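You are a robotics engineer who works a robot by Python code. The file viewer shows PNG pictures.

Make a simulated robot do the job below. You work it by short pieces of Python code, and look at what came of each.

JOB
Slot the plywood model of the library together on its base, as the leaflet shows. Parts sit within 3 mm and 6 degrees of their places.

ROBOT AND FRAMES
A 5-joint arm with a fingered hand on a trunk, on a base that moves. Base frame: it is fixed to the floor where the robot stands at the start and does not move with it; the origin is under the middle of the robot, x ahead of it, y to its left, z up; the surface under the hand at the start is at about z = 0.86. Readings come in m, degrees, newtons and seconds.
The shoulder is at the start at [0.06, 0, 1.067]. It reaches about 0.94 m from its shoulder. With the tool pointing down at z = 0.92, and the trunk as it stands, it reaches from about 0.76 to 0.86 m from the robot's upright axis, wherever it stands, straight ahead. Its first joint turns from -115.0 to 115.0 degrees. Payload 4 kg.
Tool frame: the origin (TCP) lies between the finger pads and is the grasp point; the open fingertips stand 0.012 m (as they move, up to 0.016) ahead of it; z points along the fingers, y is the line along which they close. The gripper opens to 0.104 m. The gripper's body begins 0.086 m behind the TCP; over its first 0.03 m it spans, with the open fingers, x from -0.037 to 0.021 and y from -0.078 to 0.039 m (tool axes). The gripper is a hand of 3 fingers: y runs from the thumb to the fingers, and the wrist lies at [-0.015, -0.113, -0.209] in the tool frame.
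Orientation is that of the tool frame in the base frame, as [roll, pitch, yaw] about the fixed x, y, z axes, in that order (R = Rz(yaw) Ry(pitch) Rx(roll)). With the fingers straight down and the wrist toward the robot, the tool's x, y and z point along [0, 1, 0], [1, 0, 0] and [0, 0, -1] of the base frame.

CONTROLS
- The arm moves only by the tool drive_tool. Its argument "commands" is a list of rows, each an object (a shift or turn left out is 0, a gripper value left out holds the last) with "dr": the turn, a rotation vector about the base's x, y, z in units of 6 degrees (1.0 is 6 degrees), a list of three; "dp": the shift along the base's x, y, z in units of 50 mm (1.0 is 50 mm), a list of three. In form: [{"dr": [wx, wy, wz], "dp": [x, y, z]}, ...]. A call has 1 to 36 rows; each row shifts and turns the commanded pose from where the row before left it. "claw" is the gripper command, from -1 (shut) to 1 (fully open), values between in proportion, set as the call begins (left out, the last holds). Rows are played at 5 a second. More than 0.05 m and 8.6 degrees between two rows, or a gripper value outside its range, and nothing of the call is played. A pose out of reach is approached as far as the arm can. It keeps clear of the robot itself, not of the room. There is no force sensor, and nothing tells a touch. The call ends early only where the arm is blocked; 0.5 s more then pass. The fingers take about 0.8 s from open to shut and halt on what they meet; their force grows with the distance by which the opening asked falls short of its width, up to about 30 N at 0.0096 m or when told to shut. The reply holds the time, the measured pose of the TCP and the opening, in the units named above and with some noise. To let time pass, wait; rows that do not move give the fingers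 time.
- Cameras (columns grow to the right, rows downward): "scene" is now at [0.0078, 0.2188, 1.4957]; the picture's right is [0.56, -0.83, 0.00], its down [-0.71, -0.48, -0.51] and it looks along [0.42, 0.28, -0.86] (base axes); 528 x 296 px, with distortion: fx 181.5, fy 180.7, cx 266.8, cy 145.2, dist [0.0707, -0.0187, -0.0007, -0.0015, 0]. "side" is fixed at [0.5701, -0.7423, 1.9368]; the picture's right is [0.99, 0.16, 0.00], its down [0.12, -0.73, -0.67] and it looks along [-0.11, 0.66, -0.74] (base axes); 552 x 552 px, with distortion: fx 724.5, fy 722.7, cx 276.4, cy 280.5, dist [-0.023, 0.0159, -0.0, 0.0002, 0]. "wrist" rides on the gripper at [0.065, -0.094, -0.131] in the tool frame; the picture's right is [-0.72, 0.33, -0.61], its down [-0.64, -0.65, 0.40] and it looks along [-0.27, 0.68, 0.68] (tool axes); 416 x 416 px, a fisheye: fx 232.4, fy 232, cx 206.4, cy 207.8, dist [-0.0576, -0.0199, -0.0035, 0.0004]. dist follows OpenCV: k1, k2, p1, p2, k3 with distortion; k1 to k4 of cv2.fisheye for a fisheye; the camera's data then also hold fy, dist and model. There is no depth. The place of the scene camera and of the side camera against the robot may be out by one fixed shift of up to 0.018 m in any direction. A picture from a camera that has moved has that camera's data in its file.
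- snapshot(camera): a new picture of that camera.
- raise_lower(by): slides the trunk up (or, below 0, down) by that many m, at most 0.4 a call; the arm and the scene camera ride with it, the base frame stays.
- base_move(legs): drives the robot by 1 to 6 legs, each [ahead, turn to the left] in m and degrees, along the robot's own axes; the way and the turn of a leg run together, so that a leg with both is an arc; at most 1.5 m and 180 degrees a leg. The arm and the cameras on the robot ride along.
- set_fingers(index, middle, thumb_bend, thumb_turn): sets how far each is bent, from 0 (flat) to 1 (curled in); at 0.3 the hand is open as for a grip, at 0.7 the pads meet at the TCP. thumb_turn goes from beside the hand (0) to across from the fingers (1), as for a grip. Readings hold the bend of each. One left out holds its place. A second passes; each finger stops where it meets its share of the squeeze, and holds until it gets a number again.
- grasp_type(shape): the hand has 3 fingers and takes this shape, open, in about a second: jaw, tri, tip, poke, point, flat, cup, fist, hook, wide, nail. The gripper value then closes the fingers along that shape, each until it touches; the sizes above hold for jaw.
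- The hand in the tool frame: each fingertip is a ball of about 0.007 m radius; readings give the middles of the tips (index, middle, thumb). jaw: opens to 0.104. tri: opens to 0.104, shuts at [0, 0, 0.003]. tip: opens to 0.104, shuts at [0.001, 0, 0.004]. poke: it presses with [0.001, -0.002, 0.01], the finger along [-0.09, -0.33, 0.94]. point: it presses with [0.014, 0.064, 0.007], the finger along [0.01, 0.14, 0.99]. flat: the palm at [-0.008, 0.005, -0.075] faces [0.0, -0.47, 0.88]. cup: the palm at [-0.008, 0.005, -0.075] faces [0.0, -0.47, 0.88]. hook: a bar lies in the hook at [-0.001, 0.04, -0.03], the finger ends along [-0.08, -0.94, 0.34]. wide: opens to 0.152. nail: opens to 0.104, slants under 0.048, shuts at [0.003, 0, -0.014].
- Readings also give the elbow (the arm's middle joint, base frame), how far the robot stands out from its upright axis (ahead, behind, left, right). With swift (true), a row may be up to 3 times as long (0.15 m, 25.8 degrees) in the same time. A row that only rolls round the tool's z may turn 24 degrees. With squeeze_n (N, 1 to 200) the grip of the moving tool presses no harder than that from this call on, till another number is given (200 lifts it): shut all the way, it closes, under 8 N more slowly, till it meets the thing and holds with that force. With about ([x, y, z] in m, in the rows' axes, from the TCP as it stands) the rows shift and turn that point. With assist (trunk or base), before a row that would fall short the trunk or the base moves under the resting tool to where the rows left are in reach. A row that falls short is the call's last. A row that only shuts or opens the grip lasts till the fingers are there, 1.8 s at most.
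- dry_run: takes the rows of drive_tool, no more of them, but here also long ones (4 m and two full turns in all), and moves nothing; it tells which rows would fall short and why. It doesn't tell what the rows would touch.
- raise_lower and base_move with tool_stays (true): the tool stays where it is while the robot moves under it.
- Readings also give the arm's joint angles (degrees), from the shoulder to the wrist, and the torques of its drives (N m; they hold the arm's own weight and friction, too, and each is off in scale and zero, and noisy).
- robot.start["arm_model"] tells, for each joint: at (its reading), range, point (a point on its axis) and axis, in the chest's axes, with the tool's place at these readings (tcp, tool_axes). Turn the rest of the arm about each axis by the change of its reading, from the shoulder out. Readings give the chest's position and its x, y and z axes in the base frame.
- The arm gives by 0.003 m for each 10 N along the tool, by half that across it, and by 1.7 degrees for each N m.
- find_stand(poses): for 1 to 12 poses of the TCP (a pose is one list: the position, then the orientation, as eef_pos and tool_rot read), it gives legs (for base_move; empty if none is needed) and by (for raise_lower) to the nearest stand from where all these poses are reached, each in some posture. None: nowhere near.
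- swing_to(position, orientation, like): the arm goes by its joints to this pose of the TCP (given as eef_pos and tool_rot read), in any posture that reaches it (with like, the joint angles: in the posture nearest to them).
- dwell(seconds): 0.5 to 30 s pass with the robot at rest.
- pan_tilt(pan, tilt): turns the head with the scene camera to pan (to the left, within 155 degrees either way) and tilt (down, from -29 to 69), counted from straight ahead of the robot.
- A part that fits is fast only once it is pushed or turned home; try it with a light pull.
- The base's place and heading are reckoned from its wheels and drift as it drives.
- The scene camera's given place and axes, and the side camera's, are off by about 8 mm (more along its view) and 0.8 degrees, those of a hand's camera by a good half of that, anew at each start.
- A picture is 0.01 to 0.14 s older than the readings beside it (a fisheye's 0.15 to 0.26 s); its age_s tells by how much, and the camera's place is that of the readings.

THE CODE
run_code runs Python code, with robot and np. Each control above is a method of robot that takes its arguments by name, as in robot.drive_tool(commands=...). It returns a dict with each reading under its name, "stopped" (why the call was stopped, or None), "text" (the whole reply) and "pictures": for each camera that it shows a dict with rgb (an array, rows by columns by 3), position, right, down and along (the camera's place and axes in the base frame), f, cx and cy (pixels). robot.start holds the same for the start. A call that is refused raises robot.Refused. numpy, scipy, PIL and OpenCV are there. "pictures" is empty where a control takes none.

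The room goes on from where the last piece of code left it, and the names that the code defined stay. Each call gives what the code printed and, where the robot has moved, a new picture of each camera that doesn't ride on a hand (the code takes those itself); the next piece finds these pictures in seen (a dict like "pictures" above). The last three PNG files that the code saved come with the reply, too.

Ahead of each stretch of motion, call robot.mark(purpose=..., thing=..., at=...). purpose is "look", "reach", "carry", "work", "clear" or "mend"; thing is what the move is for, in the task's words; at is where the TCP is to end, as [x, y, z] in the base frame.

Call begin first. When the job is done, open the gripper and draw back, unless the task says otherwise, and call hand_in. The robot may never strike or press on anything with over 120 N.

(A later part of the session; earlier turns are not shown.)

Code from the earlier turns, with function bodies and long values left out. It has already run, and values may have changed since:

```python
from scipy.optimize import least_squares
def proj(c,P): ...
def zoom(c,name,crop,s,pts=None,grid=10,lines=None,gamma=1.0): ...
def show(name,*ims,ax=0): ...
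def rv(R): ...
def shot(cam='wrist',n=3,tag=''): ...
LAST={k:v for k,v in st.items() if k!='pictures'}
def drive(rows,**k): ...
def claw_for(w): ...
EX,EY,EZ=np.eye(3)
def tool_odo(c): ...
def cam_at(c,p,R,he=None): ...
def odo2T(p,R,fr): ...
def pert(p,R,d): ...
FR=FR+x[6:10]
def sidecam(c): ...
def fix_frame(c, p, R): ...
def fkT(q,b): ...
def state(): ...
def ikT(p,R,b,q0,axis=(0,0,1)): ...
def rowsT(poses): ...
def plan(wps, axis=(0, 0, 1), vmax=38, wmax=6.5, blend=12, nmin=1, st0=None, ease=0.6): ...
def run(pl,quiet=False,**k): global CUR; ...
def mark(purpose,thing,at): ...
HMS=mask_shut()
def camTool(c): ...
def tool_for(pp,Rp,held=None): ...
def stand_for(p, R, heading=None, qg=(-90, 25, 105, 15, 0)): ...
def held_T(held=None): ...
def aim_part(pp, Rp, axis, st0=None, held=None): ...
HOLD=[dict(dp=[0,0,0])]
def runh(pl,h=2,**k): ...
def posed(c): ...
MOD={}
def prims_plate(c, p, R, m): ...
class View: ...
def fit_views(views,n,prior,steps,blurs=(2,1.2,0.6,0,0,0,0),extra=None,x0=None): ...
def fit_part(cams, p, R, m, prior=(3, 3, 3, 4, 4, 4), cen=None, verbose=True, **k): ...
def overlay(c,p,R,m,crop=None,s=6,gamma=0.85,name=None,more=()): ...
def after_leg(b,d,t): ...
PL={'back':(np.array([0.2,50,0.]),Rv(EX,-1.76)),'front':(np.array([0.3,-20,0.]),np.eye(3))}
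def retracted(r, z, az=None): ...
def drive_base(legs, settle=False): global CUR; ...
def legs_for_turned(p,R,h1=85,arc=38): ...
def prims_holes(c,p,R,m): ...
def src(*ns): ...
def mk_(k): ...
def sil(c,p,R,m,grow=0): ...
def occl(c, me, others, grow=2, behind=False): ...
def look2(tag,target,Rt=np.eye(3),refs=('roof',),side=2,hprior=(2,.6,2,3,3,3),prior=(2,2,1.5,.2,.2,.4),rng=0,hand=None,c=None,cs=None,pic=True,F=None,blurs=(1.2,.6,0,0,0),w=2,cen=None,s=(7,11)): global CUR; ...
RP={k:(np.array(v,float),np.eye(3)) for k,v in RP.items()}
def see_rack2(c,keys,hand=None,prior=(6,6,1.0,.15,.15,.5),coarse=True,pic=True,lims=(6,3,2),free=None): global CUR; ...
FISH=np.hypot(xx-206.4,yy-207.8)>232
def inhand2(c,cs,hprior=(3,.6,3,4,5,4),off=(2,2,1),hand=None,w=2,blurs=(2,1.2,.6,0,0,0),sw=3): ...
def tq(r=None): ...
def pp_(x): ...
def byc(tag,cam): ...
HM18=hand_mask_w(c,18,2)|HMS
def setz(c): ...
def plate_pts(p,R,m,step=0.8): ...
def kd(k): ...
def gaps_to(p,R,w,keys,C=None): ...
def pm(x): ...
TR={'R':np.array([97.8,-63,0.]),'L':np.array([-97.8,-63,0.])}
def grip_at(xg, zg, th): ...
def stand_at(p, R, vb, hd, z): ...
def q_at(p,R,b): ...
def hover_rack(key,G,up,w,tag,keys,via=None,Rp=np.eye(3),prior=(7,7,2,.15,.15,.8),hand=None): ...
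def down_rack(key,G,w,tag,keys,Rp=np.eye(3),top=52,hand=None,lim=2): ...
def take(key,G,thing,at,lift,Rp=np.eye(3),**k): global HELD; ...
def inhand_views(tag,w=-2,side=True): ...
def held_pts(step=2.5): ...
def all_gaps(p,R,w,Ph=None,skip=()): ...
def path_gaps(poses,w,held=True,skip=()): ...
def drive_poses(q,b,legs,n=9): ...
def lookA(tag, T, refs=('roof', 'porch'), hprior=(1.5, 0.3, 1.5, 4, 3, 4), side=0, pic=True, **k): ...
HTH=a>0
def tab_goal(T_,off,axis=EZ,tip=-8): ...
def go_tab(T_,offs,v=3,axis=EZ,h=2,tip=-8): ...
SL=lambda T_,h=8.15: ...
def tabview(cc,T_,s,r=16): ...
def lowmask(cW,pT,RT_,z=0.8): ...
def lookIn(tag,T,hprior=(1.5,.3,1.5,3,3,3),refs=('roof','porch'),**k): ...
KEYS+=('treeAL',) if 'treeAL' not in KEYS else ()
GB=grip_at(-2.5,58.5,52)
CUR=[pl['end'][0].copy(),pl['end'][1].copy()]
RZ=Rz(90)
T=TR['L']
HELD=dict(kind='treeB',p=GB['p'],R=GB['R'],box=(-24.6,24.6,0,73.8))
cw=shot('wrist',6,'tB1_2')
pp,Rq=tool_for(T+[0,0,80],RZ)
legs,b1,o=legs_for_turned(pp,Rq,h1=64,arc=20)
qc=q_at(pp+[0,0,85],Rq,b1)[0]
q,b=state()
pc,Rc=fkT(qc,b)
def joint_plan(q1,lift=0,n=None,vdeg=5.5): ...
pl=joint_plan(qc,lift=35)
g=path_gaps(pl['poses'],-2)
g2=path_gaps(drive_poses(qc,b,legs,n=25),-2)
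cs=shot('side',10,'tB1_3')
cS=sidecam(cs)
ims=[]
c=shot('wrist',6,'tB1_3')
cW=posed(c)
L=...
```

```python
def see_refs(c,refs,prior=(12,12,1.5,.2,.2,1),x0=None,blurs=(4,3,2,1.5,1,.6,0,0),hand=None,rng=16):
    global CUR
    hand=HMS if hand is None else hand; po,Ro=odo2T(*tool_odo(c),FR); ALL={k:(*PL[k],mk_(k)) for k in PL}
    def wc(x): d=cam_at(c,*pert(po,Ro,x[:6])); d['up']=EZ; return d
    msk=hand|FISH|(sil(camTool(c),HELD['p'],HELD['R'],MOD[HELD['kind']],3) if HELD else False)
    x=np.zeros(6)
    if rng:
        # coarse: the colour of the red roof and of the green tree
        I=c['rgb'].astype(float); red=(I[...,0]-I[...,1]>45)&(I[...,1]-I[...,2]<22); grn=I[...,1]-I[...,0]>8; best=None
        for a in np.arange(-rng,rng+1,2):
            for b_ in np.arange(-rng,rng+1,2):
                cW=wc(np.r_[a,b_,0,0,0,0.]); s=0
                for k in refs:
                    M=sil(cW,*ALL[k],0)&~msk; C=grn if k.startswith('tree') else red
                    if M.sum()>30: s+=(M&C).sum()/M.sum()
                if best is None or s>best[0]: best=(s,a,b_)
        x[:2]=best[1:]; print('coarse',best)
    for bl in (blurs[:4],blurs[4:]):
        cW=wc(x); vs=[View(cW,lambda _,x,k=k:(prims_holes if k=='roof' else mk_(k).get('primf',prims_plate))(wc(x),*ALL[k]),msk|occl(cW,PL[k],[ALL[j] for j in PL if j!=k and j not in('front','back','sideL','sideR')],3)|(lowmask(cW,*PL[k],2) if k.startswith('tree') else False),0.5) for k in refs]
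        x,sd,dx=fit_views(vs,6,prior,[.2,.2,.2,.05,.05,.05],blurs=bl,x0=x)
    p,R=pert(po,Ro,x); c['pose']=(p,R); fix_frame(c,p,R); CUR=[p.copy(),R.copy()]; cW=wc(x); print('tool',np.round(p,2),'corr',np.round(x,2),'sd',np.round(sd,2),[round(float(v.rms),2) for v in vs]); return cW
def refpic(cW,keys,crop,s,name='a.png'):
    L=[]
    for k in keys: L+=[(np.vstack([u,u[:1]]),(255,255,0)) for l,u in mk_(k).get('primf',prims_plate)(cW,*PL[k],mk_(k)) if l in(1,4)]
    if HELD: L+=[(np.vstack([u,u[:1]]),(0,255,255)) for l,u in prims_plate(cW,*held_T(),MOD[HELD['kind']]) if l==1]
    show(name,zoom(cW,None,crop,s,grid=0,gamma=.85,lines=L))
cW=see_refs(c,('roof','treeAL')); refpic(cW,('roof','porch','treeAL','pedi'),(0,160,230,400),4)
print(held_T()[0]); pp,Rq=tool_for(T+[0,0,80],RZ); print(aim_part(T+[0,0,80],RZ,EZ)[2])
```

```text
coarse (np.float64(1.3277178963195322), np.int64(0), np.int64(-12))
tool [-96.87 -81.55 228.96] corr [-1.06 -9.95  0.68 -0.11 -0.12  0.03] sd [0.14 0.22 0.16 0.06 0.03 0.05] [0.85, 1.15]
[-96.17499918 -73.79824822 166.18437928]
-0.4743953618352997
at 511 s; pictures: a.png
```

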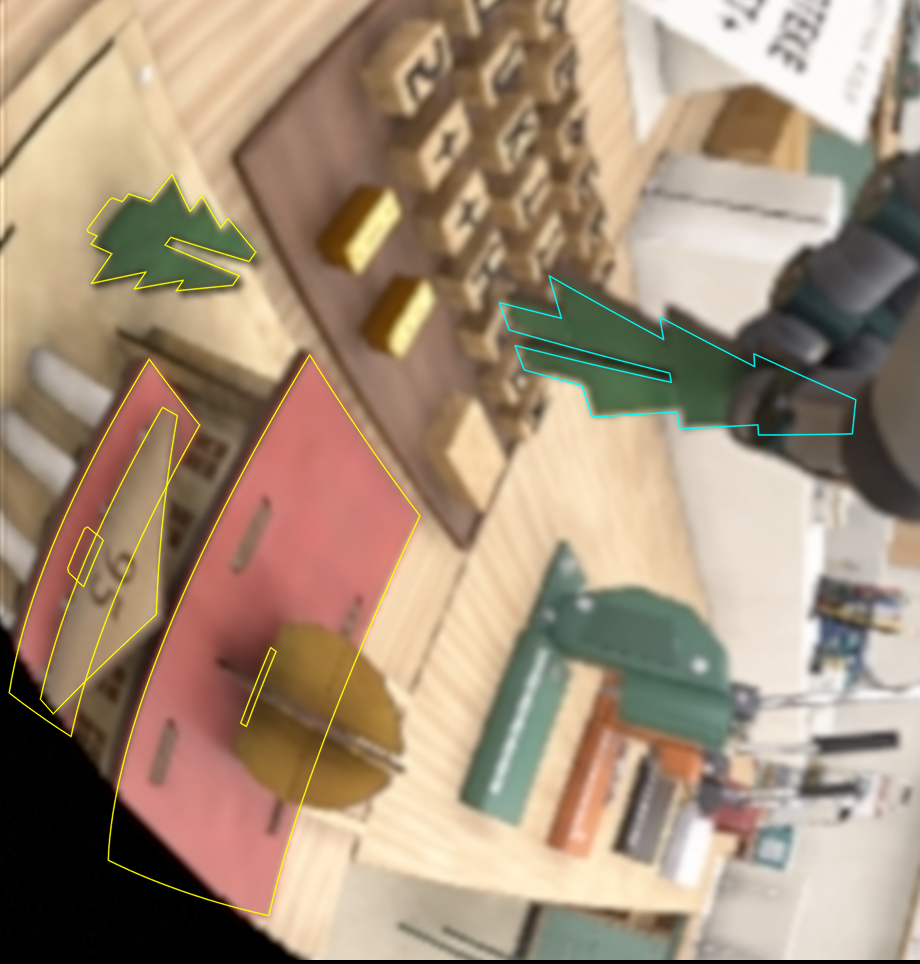

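```python
p,R,left=aim_part(T+[0,-0.3,78],RZ,EZ); pl=plan([(p+[0,0,25],R,25),(p,R,12)],ease=0.4,blend=10); print(left,path_gaps(pl['poses'],-2)); runh(pl,2)
def lookB(tag,T,A,hprior=(1.5,.3,1.5,3,3,3),side=2,**k):
    c,cW=look2(tag,T,Rt=RZ,refs=('roof',A),hand=HMS,hp_=HTH,side=side,pic=False,hprior=hprior,cen=HELD['R'].T@(np.array([0,-1.,7.5])-HELD['p']),**k)
    ims=[]; pT,RT_=held_T(); cS=sidecam(byc(tag,'side')); cS['up']=EZ
    for cc,s in((cW,7),(cS,11)):
        L=[(np.vstack([u,u[:1]]),(0,255,255)) for l,u in prims_plate(cc,pT,RT_,MOD['treeB']) if l==1]+[(np.vstack([u,u[:1]]),(255,255,0)) for l,u in prims_plate(cc,*PL[A],MOD['treeA']) if l==1]
        uv=np.vstack([u for u,_ in L]); crop=tuple(np.r_[np.floor(uv.min(0))-6,np.ceil(uv.max(0))+6].astype(int)); s=min(s,900/(crop[2]-crop[0]),1000/(crop[3]-crop[1]))
        two=[zoom(cc,None,crop,s,grid=0,gamma=.75,lines=l_) for l_ in(None,L)]; ims.append(np.vstack(two) if cc is cW else np.hstack(two))
    show('a.png',*ims,ax=1); return c,cW
c,cW=lookB('tB1_4',T,'treeAL',blurs=(2,1.5,1,.6,0,0,0))
```

```text
-0.451496815873168 [(49.6, 'roof', 0), (4.5, 'treeAL')]
aim [-99.  -71.5 140.7] left 0.00 rows 8
t 512.8 eef [-99.8 -71.7 141. ] [170.0, 51.3, -145.4] open 0.0 q [-72.1, 0.9, 129.3, -15.0, -59.6] tq [-0.31, -11.74, -7.89, -0.8, 0.12] base [0.1283, -0.266, 16.6] chestz 1.0004
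tool [-96.5  -70.93 141.38] corr [2.51 1.04 0.9 ] [-0.26  0.28  0.04] marks 1 | in hand moved [-0.2  -0.05  0.55 -0.13  0.22  0.38] rms [0.81, 1.27, 1.29, 0.77]
part off [ 2.17 -0.21 79.19] [-0.25  0.26  0.07]
at 513 s; pictures: scene, side, a.png
```

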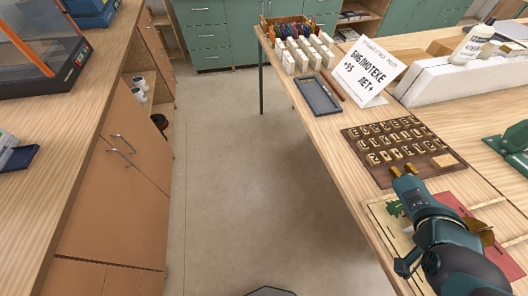

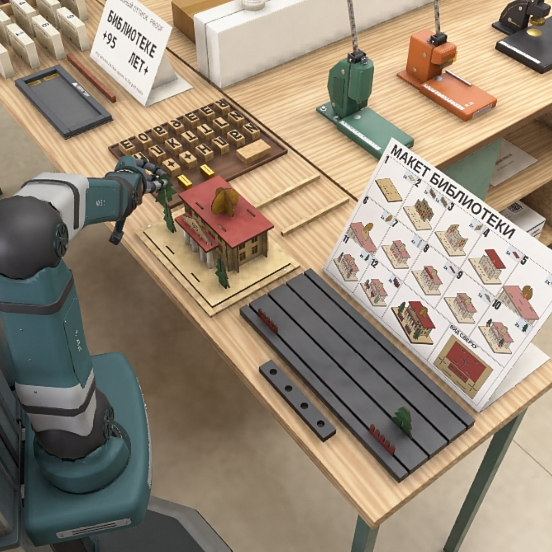

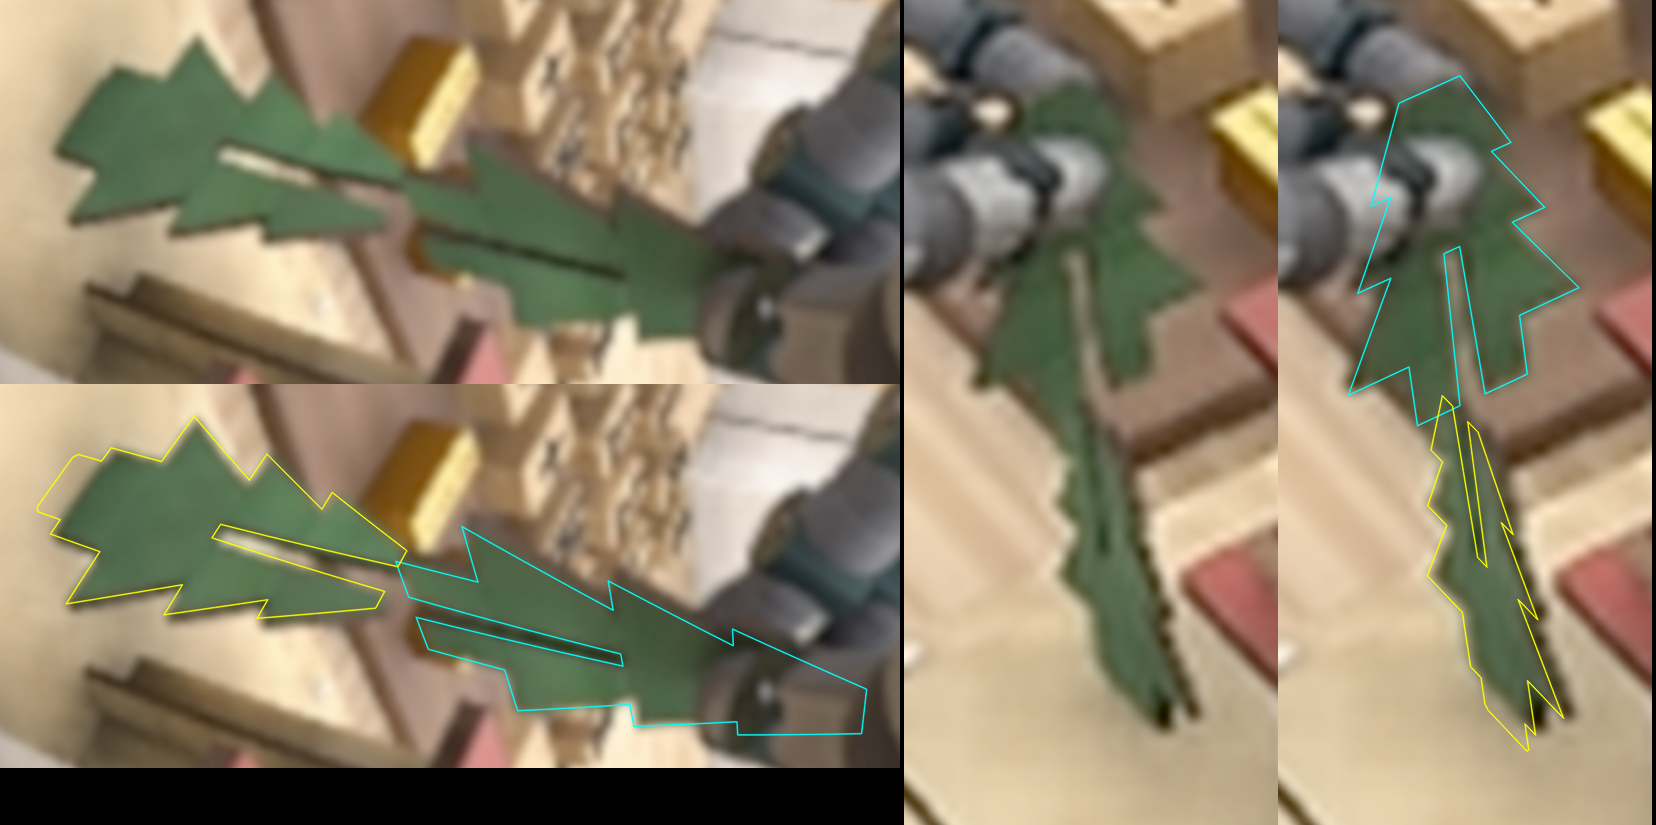

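```python
p,R,left=aim_part(T+[0,0,76.5],RZ,EZ); p2,R2,_=aim_part(T+[0,0,42],RZ,EZ); mark('work','tree',p2-[0,0,15]); t0=tq().copy()
pl=plan([(p,R,3),(p-[0,0,6],R,3),(p2,R2,9)],ease=0.2,blend=1); print(path_gaps(pl['poses'],-2,skip=('treeAL',))); runh(pl,2); print(tq()-t0)
c,cW=lookB('tB1_5',T,'treeAL',blurs=(1.5,1,.6,0,0,0),prior=(1,1,1,.2,.2,.3))
```

```text
[(24.5, 'roof', 0), (3.8, 'roof')]
aim [-98.9 -71.  104.1] left -0.00 rows 10
t 514.9 eef [-99.3 -71.4 103.4] [170.7, 51.1, -144.7] open 0.0 q [-72.2, 5.5, 131.3, -21.1, -59.8] tq [-0.06, -13.49, -7.71, -0.76, 0.1] base [0.1283, -0.266, 16.5] chestz 1.0004
[ 0.25 -1.75  0.18  0.04 -0.02]
tool [-98.99 -71.8  102.95] corr [-0.15 -0.44  0.38] [-0.18  0.25 -0.08] marks 1 | in hand moved [ 0.12  0.16  0.25 -0.19 -0.28  0.38] rms [0.59, 1.24, 1.09, 1.15]
part off [ 0.16 -0.81 41.01] [-0.09 -0.36  0.56]
at 515 s; pictures: scene, side, a.png
```

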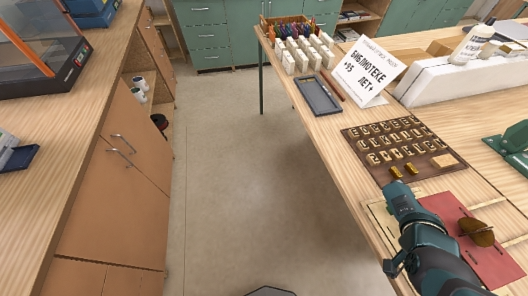

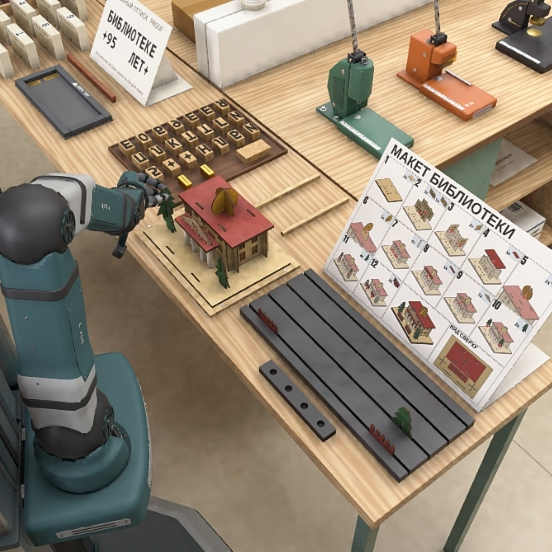

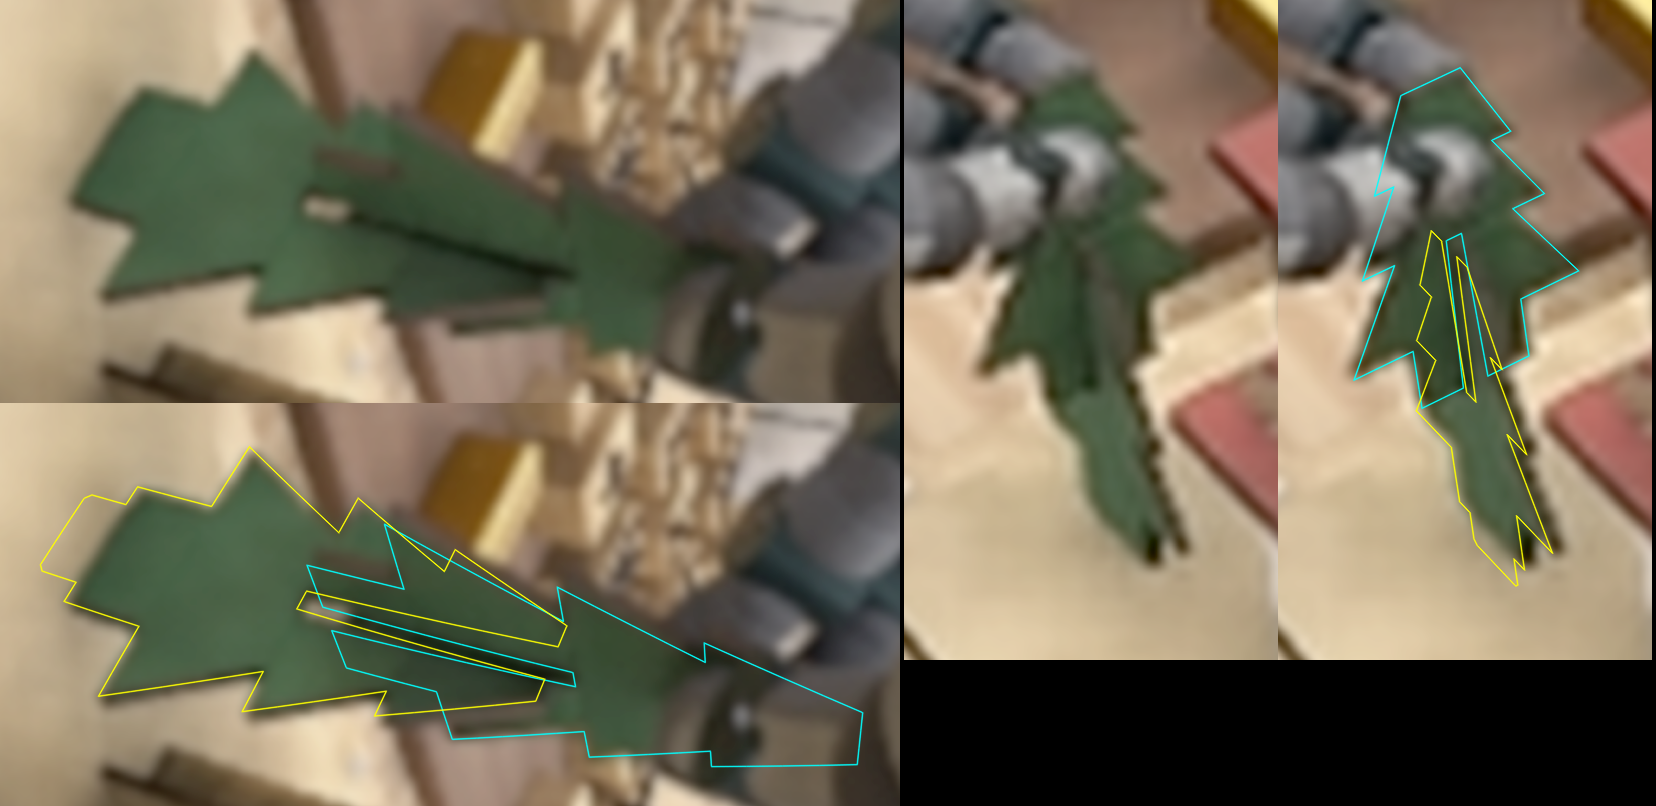

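```python
for z in(29,28,27,26,25): 
    p,R,left=aim_part(T+[0,0,z],RZ,EZ); print(z,gaps_to(p,R,-2,['treeAL','roof']),gaps_to(p,R,10,['treeAL']))
t0=tq().copy(); p1,R1,_=aim_part(T+[0,-0.1,38],RZ,EZ); p,R,left=aim_part(T+[0,-0.1,27],RZ,EZ)
runh(plan([(p1,R1,3),(p,R,4)],ease=0.2,blend=1),2); print(tq()-t0)
c,cW=lookB('tB1_6',T,'treeAL',blurs=(1.5,1,.6,0,0,0),prior=(1,1,1,.2,.2,.3)); print(gaps_to(*CUR,-2,['treeAL']))
```

```text
29 {'treeAL': (1.9, 3), 'roof': (18.8, 6)} {'treeAL': (4.6, 0)}
28 {'treeAL': (1.1, 3), 'roof': (18.5, 6)} {'treeAL': (3.7, 0)}
27 {'treeAL': (0.2, 3), 'roof': (18.2, 6)} {'treeAL': (2.9, 0)}
26 {'treeAL': (-0.5, 3), 'roof': (18.0, 6)} {'treeAL': (2.1, 0)}
25 {'treeAL': (-1.3, 3), 'roof': (17.8, 6)} {'treeAL': (1.3, 0)}
aim [-98.8 -71.2  88.9] left -0.00 rows 7
t 516.4 eef [-99.1 -69.6  88.1] [170.0, 51.7, -145.2] open 0.0 q [-72.2, 7.5, 132.3, -24.8, -60.0] tq [-0.07, -13.51, -7.75, -0.81, 0.05] base [0.1283, -0.266, 16.5] chestz 1.0004
[-0.01 -0.02 -0.04 -0.05 -0.05]
tool [-99.57 -71.66  88.62] corr [-0.09 -1.4   0.5 ] [-0.11 -0.17 -0.07] marks 1 | in hand moved [ 0.74  0.37 -0.99  0.79 -0.75 -0.93] rms [0.53, 1.14, 1.22, 0.97]
part off [-1.5   1.56 25.83] [ 1.35  0.38 -0.35]
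{'treeAL': (0.5, 3)}
at 516 s; pictures: scene, side, a.png
```

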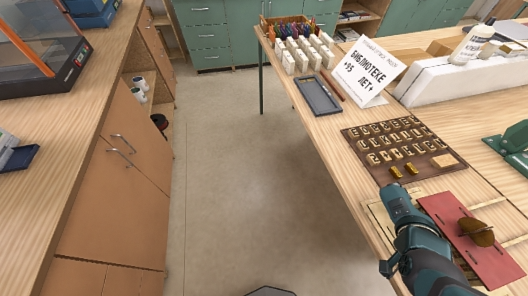

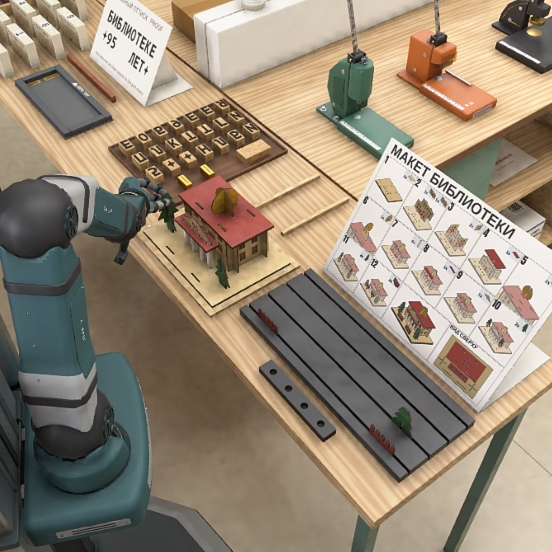

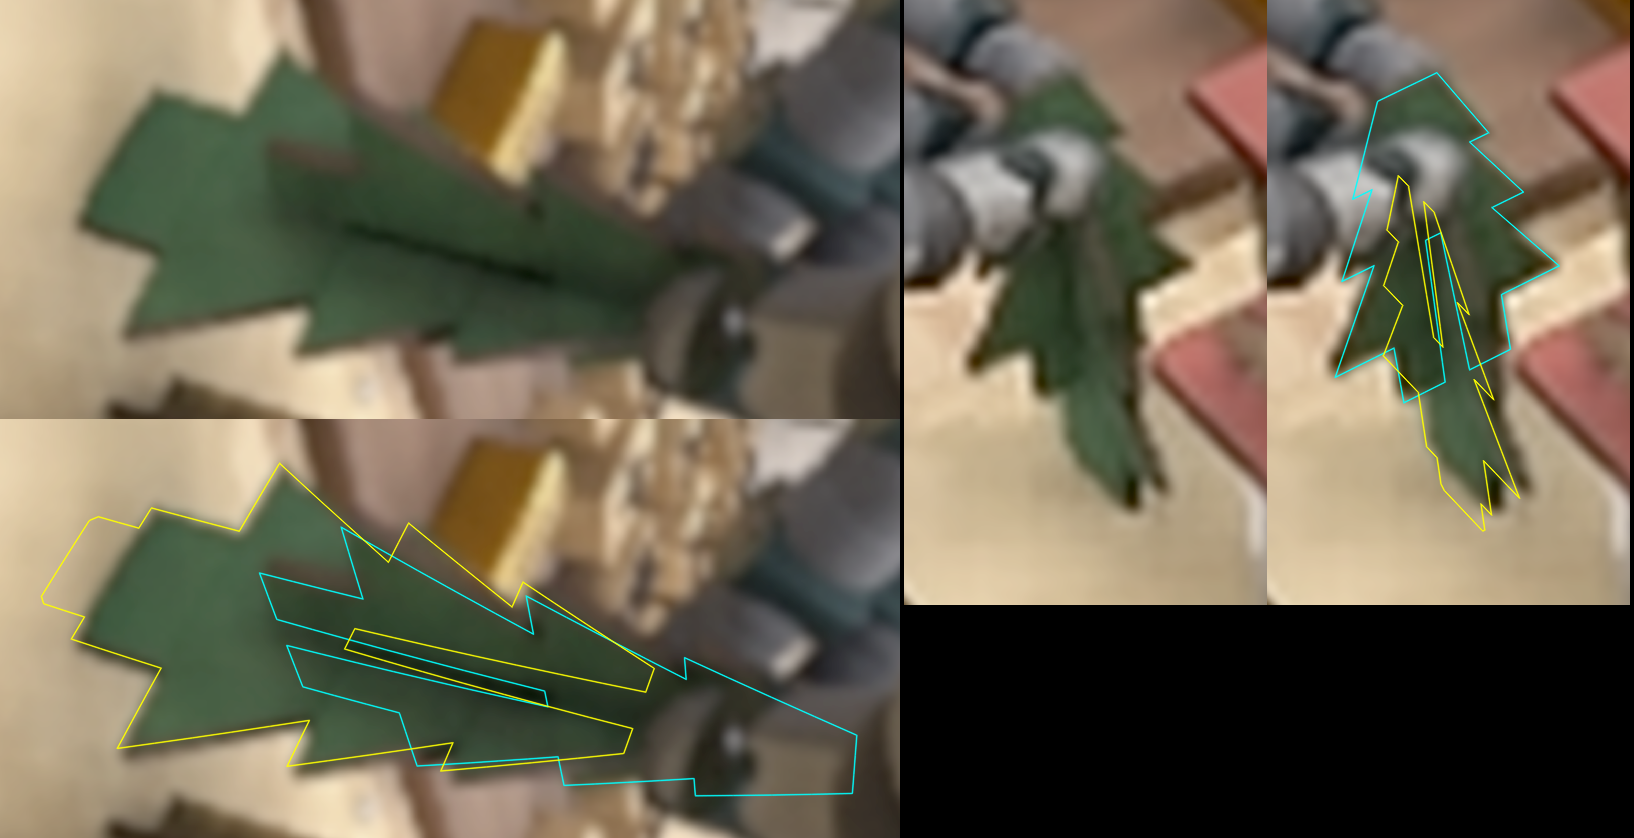

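```python
HB1=dict(HELD); drive(HOLD*2,claw=claw_for(0.009)); print(LAST['opening'],LAST['fingertips'])
def seeB(tag,T,A,z=0):
    c=shot('wrist',6,tag); c['pose']=tuple(CUR); cW=posed(c); cW['up']=EZ; cS=sidecam(shot('side',8,tag)); cS['up']=EZ; ims=[]
    for cc,s in((cW,7),(cS,11)):
        L=[(np.vstack([u,u[:1]]),(0,255,255)) for l,u in prims_plate(cc,T+[0,0,z],RZ,MOD['treeB']) if l==1]+[(np.vstack([u,u[:1]]),(255,255,0)) for l,u in prims_plate(cc,*PL[A],MOD['treeA']) if l==1]
        uv=np.vstack([u for u,_ in L]); crop=tuple(np.r_[np.floor(uv.min(0))-14,np.ceil(uv.max(0))+14].astype(int)); s=min(s,900/(crop[2]-crop[0]),1000/(crop[3]-crop[1]))
        two=[zoom(cc,None,crop,s,grid=0,gamma=.7,lines=l_) for l_ in(None,L)]; ims.append(np.vstack(two) if cc is cW else np.hstack(two))
    show('a.png',*ims,ax=1); return cW,cS
cW,cS=seeB('tB1_7',T,'treeAL')
```

```text
0.0105 [[0.0062, 0.0116, 0.0039], [-0.011, 0.0126, 0.0042], [0.0001, -0.0127, 0.0032]]
at 518 s; pictures: scene, side, a.png
```

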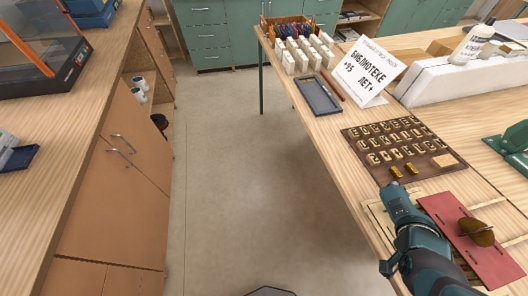

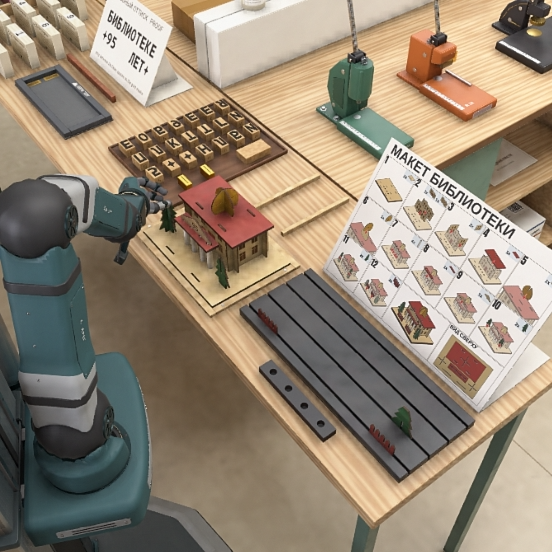

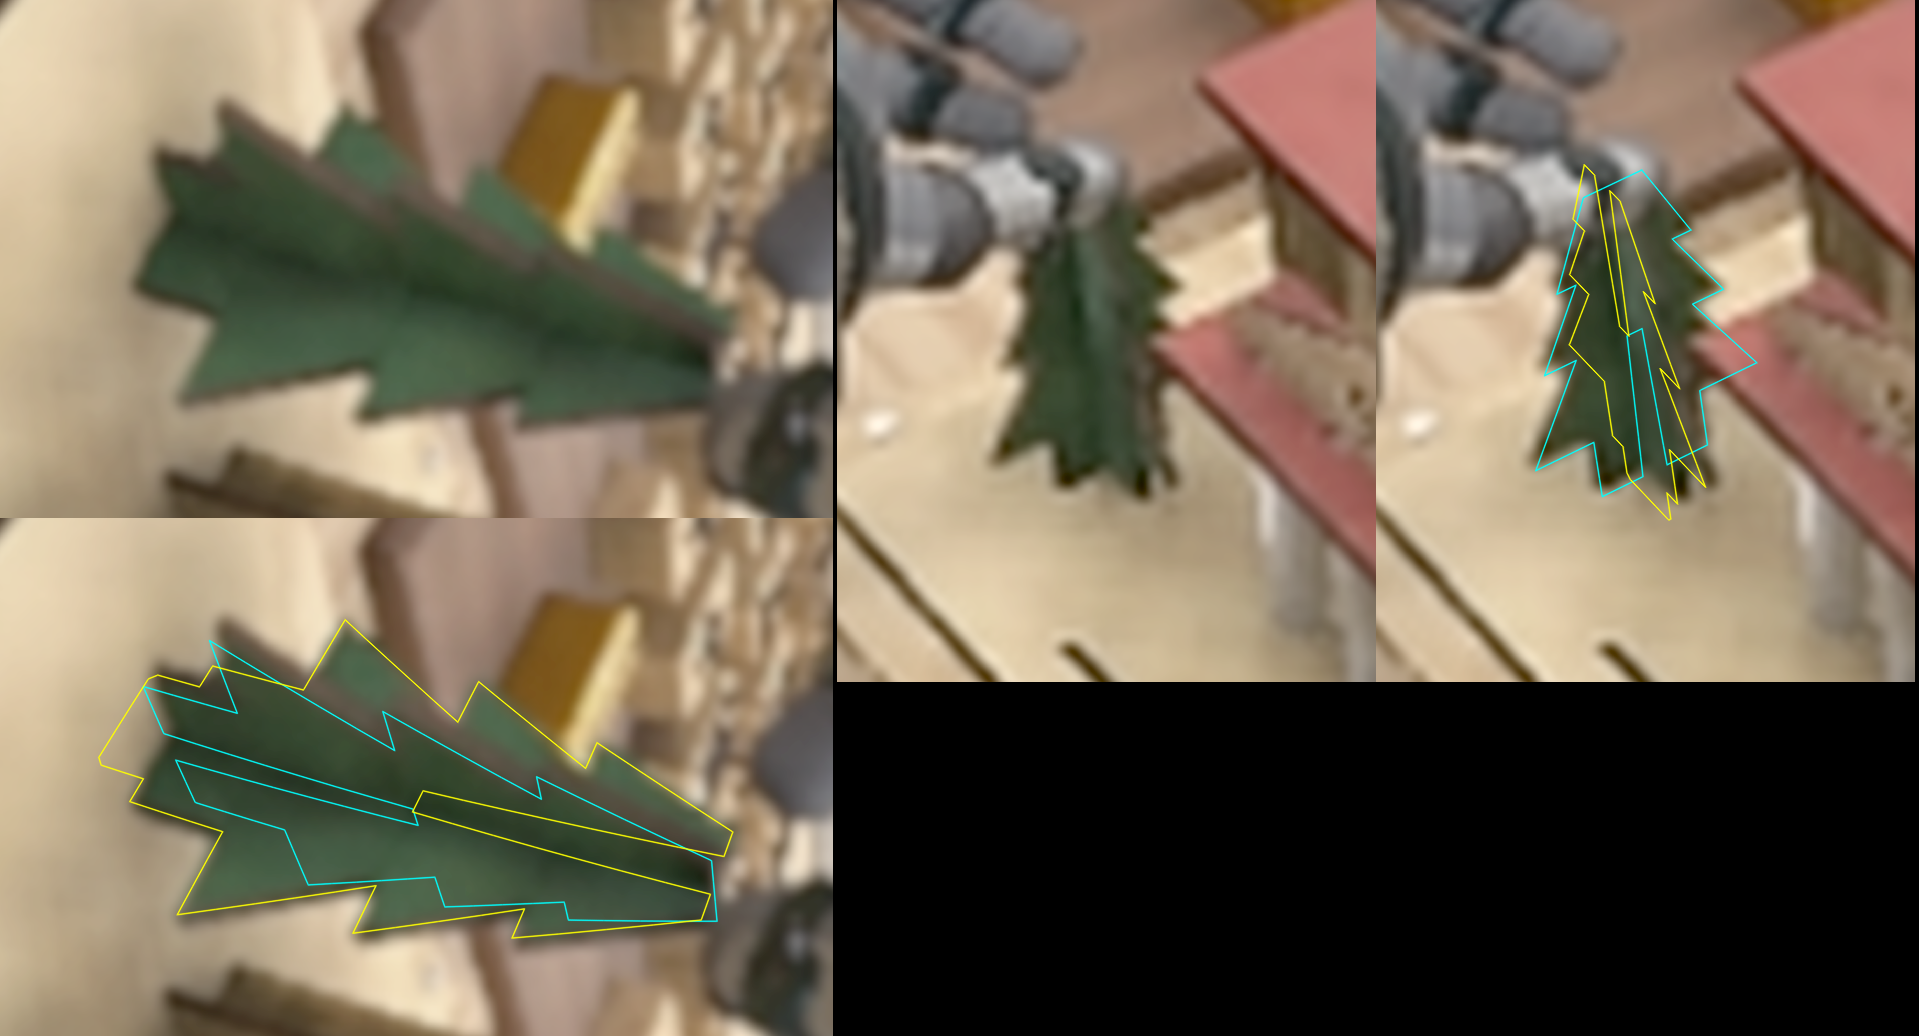

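```python
def press_top(T,over=2.5,top=73.8):
    tipv=np.array(LAST['fingertips'][0])*1000+[0,0,4]; R=CUR[1]; ball=CUR[0]+R@tipv; print('ball',np.round(ball-T,1))
    tg=T+[0,0,top+7]; p=tg-R@tipv; mark('work','tree',p); t0=tq().copy()
    pl=plan([(CUR[0]+[0,0,max(1,p[2]+3-CUR[0][2])]+(p-CUR[0])*[.3,.3,0],R,4),(p+[0,0,3],R,6),(p-[0,0,over],R,2.2)],ease=0.2,blend=1.5)
    pe,Re=pl['end']; print('end ball',np.round(pe+Re@tipv-T,1),path_gaps(pl['poses'],10,held=False,skip=('treeAL','treeAR'))); runh(pl,1); print('dtq',np.round(tq()-t0,2))
HELD=None
press_top(T)
cW,cS=seeB('tB1_8',T,'treeAL')
```

```text
ball [-14.3  -6.3  80.1]
end ball [ 0.1  0.3 78.3] [(10.3, 'roof', 6)]
aim [-85.2 -65.3  86.8] left -1.56 rows 8
t 519.5 eef [-85.  -66.3  89.1] [170.0, 51.5, -146.7] open 0.0106 q [-70.6, 6.9, 133.2, -25.0, -59.9] tq [-0.01, -11.28, -5.19, -0.41, 0.15] base [0.1283, -0.266, 16.5] chestz 1.0005
dtq [0.1  2.04 2.23 0.41 0.03]
at 520 s; pictures: scene, side, a.png
```

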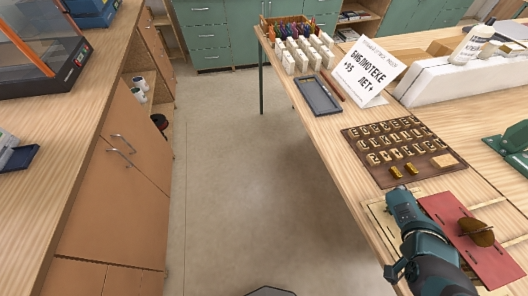

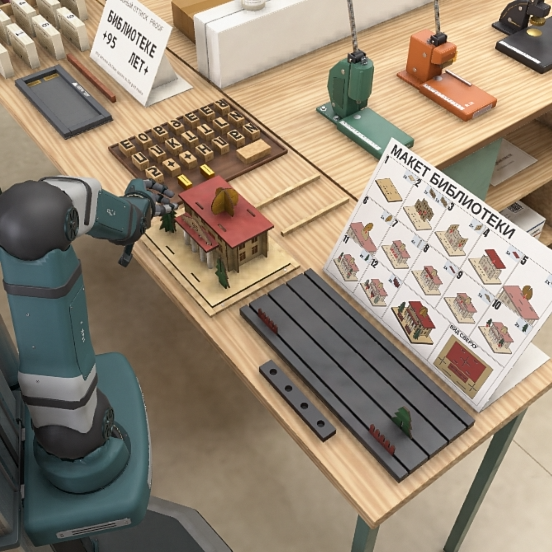

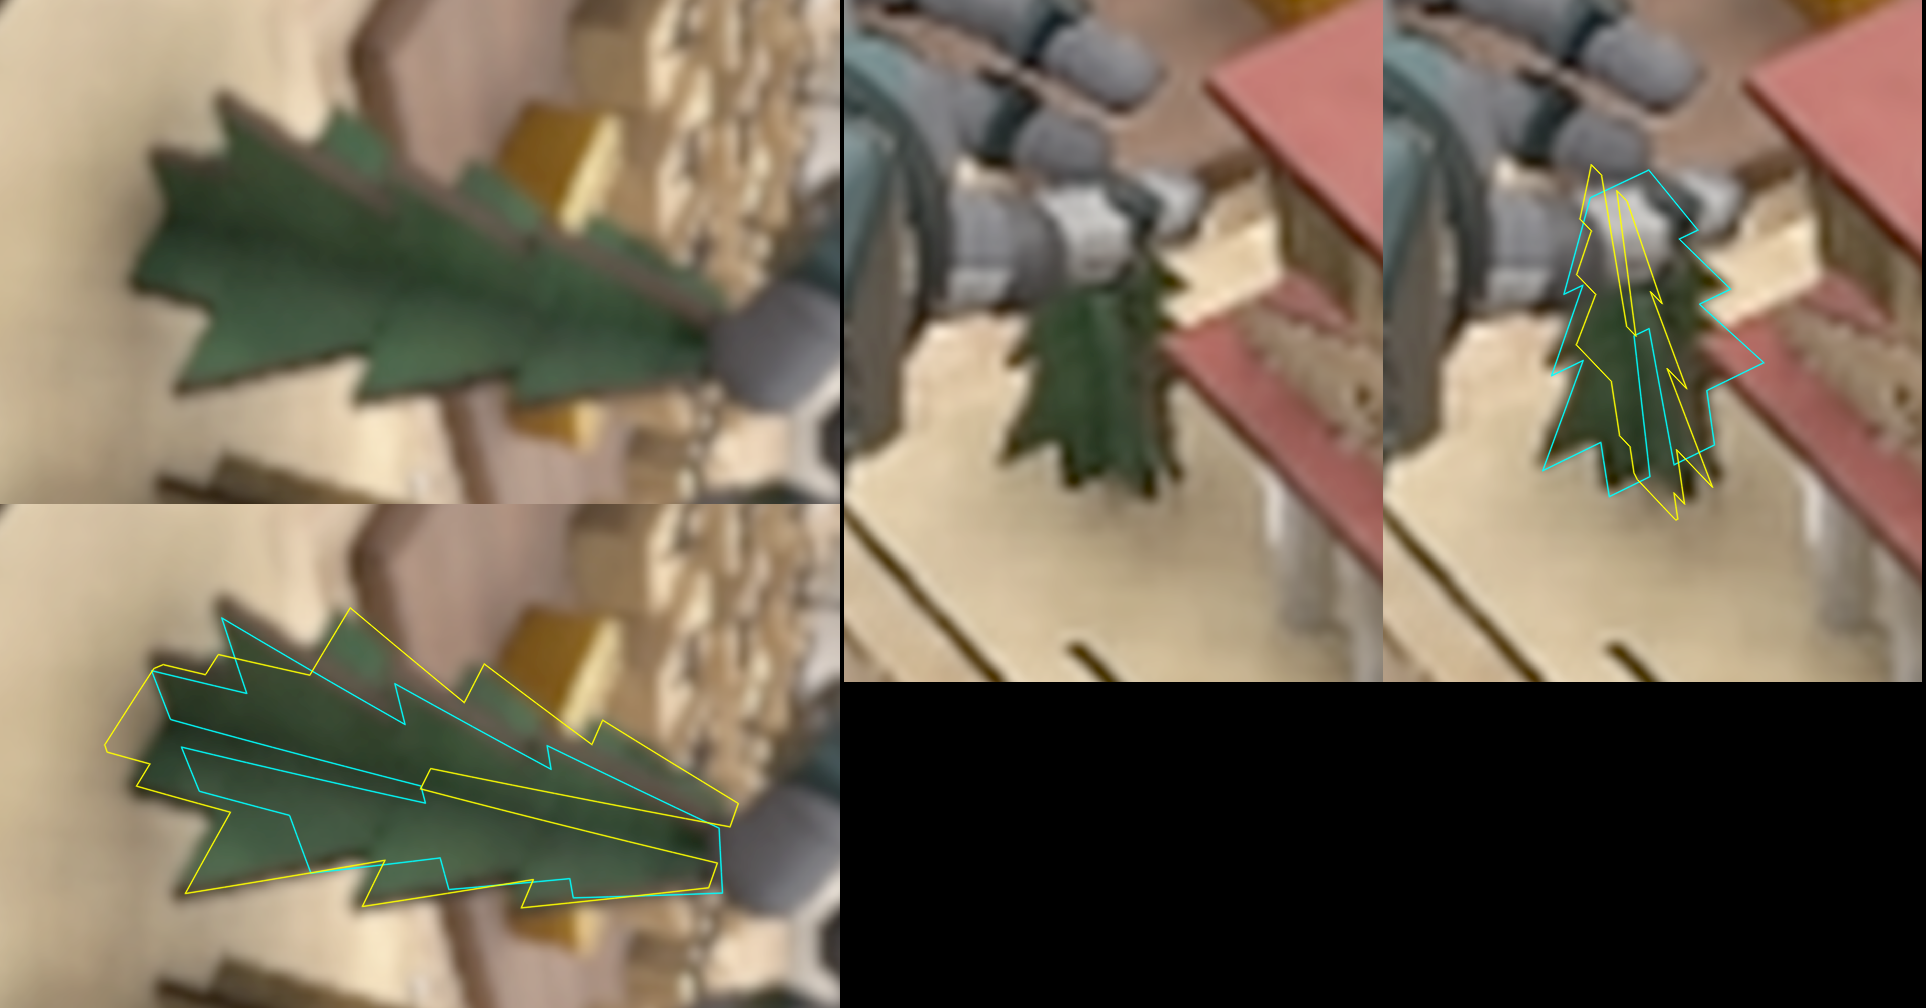

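```python
PL['treeBL']=(TR['L'].copy(),RZ); KEYS+=('treeBL',); print(mk_('treeBL') is MOD['treeB'])
pg,Rg=tool_for(RP['treeB2'][0],np.eye(3),GB); q,b=state()
pu,Ru=retracted(500,185); pl=plan([(CUR[0]+[0,0,20],None,15),(pu,Ru,30)],blend=15,ease=0.4)
b1=after_leg(b,-20,-b[2]); tgt=stand_at(pg,Rg,b1[1],0,b[3]); legs=[[-0.02,-b[2]],[(tgt[0]-b1[0])/1000,0]]; print(b1,tgt,legs)
g=path_gaps(pl['poses'][2:],10,held=False); g2=path_gaps(drive_poses(pl['q'],b,legs,n=25),10,held=False); print(g,g2,np.round(pl['q']))
assert g2[0][0]>15
mark('clear','tree',pu); run(pl); mark('reach','tree',pg); drive_base(legs); print(state())
```

```text
True
[ 231.99802406 -524.85663515    0.          130.62423148] [ -15.59070901 -524.85663515    0.          130.62423148] [[-0.02, np.float64(-64.14049285819823)], [np.float64(-0.24758873307145712), 0]]
[(16.0, 'treeBL', 3)] [(49.2, 'domeB', 3)] [-71. -10. 132.  -7. -60.]
aim [-61.3 -89.4 185. ] left 0.00 rows 6
t 521.3 eef [-61.  -89.6 185.2] [170.0, 51.5, -146.7] open 0.0106 q [-70.7, -9.5, 131.9, -7.3, -59.9] tq [0.38, -7.66, -8.56, -0.89, 0.11] base [0.1283, -0.266, 16.5] chestz 1.0004
by legs [232.4 -60.5 185. ] by wheels [220.8 -61.4 186.1] heading diff 0.98
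(array([-70.60977293,  -9.4946842 , 131.99864615,  -7.33782069,
       -60.00602678]), array([-1.70757894e+01, -5.26972757e+02,  4.97390579e-01,  1.31553663e+02]))
at 526 s; pictures: scene, side
```

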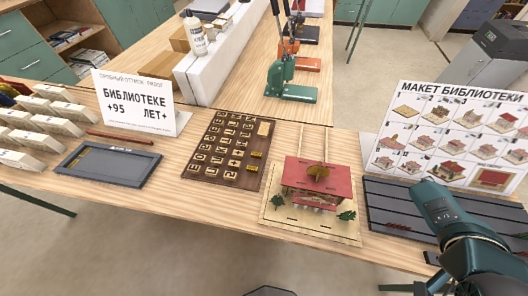

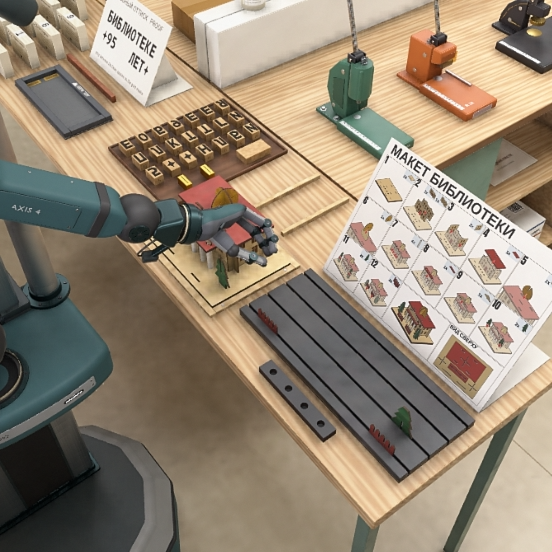

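```python
q,b=state(); q0=q_at(pg,Rg,b)[0]; ph,Rh,left=aim_part(RP['treeB2'][0]+[0,0,50],np.eye(3),EZ,held=GB,st0=(q0,b)); qh=q_at(ph,Rh,b)[0]; print(left,qh)
pl=joint_plan(qh,lift=15); g=path_gaps(pl['poses'],16,held=False); print(g,len(pl['rows'])); assert g[0][0]>20
runh(pl,2,claw=claw_for(.016))
c=shot('wrist',6,'tB2_0'); c['pose']=tuple(CUR); cW=posed(c); cW['up']=EZ
show('b.png',zoom(cW,None,(0,100,260,380),3,grid=0,gamma=.7,lines=[(np.vstack([u,u[:1]]),(0,255,255)) for k in('treeB2','fence2') for l,u in prims_plate(cW,*RP[k],mk_(k)) if l==1]))
```

```text
-0.0025055596114193727 [-47.8  30.1  94.4  -8.1 -61.5]
[(27.8, 'treeB2', 3)] 9
aim [535.3  -9.8 104.8] left 0.00 rows 11
t 528.4 eef [535.4 -10.3 104.3] [172.8, 51.8, 130.2] open 0.0169 q [-47.9, 30.1, 94.5, -8.3, -61.4] tq [0.42, -22.91, -8.22, -0.89, 0.05] base [-0.0599, -0.0773, -46.5] chestz 0.9993
at 528 s; pictures: scene, side, b.png
```

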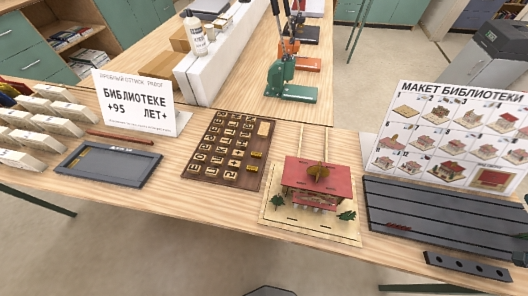

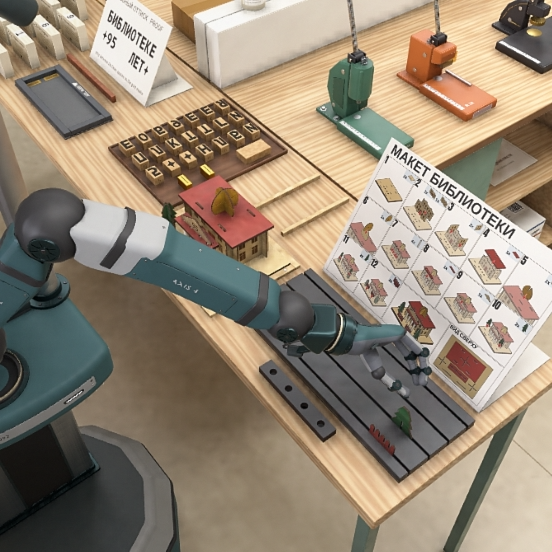

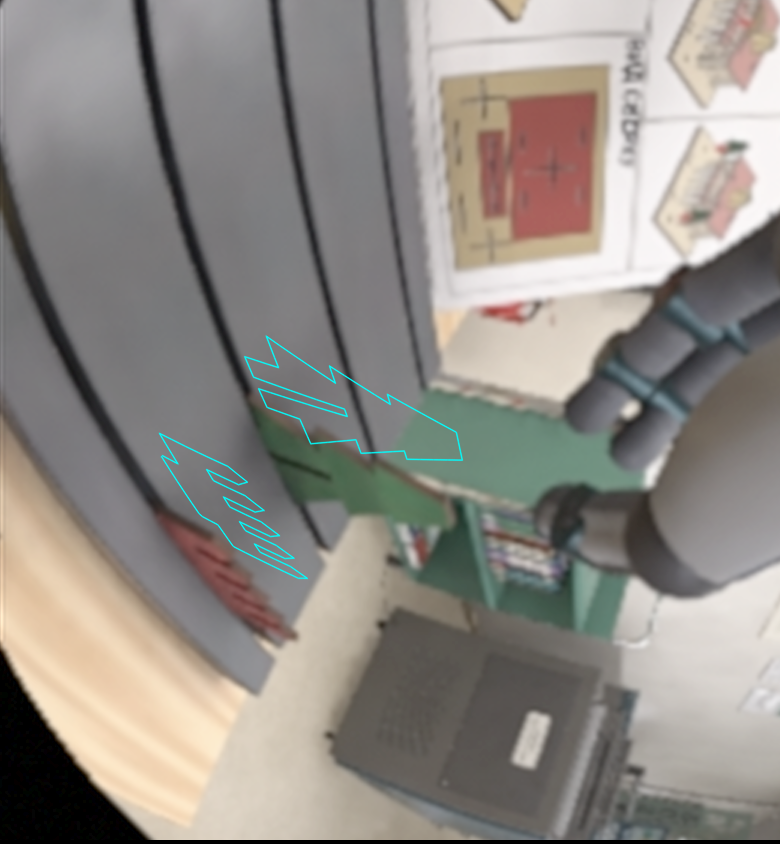

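```python
def coarse_pts(c,P,UV,prior=(25,25,1.5,.2,.2,1.5)):
    global CUR
    po,Ro=odo2T(*tool_odo(c),FR); P=np.array(P,float); UV=np.array(UV,float)
    s=least_squares(lambda x:np.r_[(proj(cam_at(c,*pert(po,Ro,x)),P)-UV).ravel(),x/prior],np.zeros(6),loss='soft_l1'); p,R=pert(po,Ro,s.x); fix_frame(c,p,R); CUR=[p,R]; c['pose']=(p,R); print('coarse',np.round(s.x,2),np.round(s.fun[:-6],1))
pb,Rb=RP['treeB2']; P=[pb+Rb@[-24.6,-1.4,14.4],pb+Rb@[-6.3,-1.4,73.8],pb+Rb@[6.3,-1.4,73.8],pb+Rb@[0,-1.4,36.3],RP['fence2'][0]+[-27.5,-1.4,6]]
UV=np.array([(250,397),(446,502),(451,528),(330,478),(157,511)])/3+[0,100]-0.5
coarse_pts(c,P,UV); cW=see_rack2(c,('treeB2','fence2'),hand=HM18,prior=(4,4,1.5,.15,.15,1.0)); setz(c)
print(state()); print(stand_for(pg,Rg))
```

```text
coarse [-7.140e+00  1.735e+01 -1.830e+00 -0.000e+00 -1.000e-02  9.600e-01] [-0.5  0.8 -0.7  0.  -0.  -0.3  0.6 -0.5  0.3 -0.1]
seen [528.2   8.2 102.6] turn [  5.82 -51.94   1.37] corr [ 0.47  0.76 -1.12  0.02 -0.05 -0.33] sd [1.2 0.3 0.4] [('g0', 3), ('g1', 49), ('g2', 80), ('g3', 74), ('B', 5), ('R0', 6), ('R1', 4)] []
tool [527.71   8.18 102.54] corr [ 0.02  0.7  -1.14] [ 0.05 -0.05 -0.33] sd [0.3  0.14 0.15] [0.84, 0.92]
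(array([-47.90111857,  30.0637279 ,  94.47586303,  -8.32723492,
       -61.28891235]), array([ -18.04805942, -516.02483542,    1.12385438,  128.80368776]))
(np.float64(11.590031541077748), array([-47.18566068,  32.13820651, 100.0016054 , -15.74598861,
       -61.47112517]), np.float64(0.0013504635196278016), array([  -6.46025742, -515.79751201,    1.12385438,  128.80368776]))
at 528 s; pictures: a.png
```

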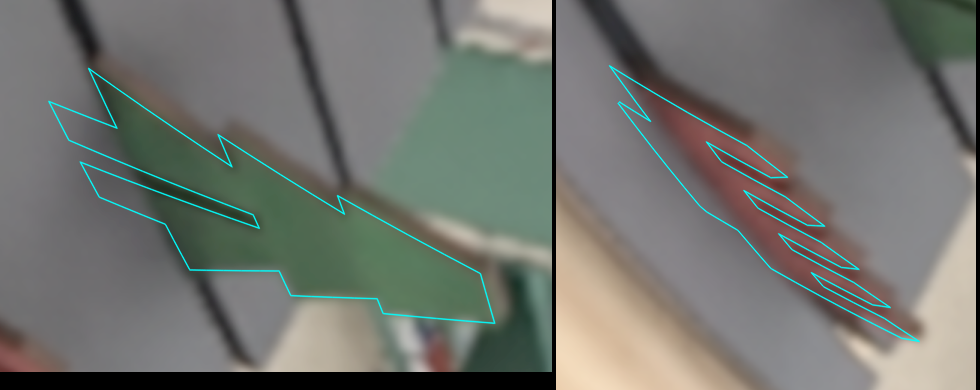

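```python
c=down_rack('treeB2',GB,16,'tB2_1',('treeB2','fence2'),top=36,hand=HM18|HMS)
```

```text
clear [(5.7, 'treeB2', 0), (5.7, 'treeB2', 0)] left 0.00 rows 5
left -0.68
aim [535.3  -9.5  54.5] left 0.00 rows 7
t 529.8 eef [537.4  -8.3  54.4] [173.3, 52.1, 129.3] open 0.0169 q [-46.5, 33.3, 98.0, -14.9, -61.7] tq [-0.34, -23.59, -8.05, -0.75, 0.09] base [-0.0599, -0.0773, -46.5] chestz 1.0005
seen [537.5 -10.2  56. ] turn [  4.8  -52.25   0.41] corr [ 0.   -1.62  0.71 -0.16 -0.11 -0.  ] sd [2.  0.2 0.2] [('g1', 80), ('g2', 76), ('g3', 60), ('F', 91), ('B', 5)] []
tool [534.85  -9.84  55.65] corr [-2.61 -1.31  0.32] [-0.03 -0.02  0.1 ] sd [0.19 0.09 0.1 ] [0.92, 0.82]
tips on the part [[-6.8, 15.9, 56.2], [4.4, 15.1, 69.5], [-3.5, -15.5, 59.8]] off [-0.49 -0.36  1.12]
at 530 s; pictures: scene, side, a.png
```

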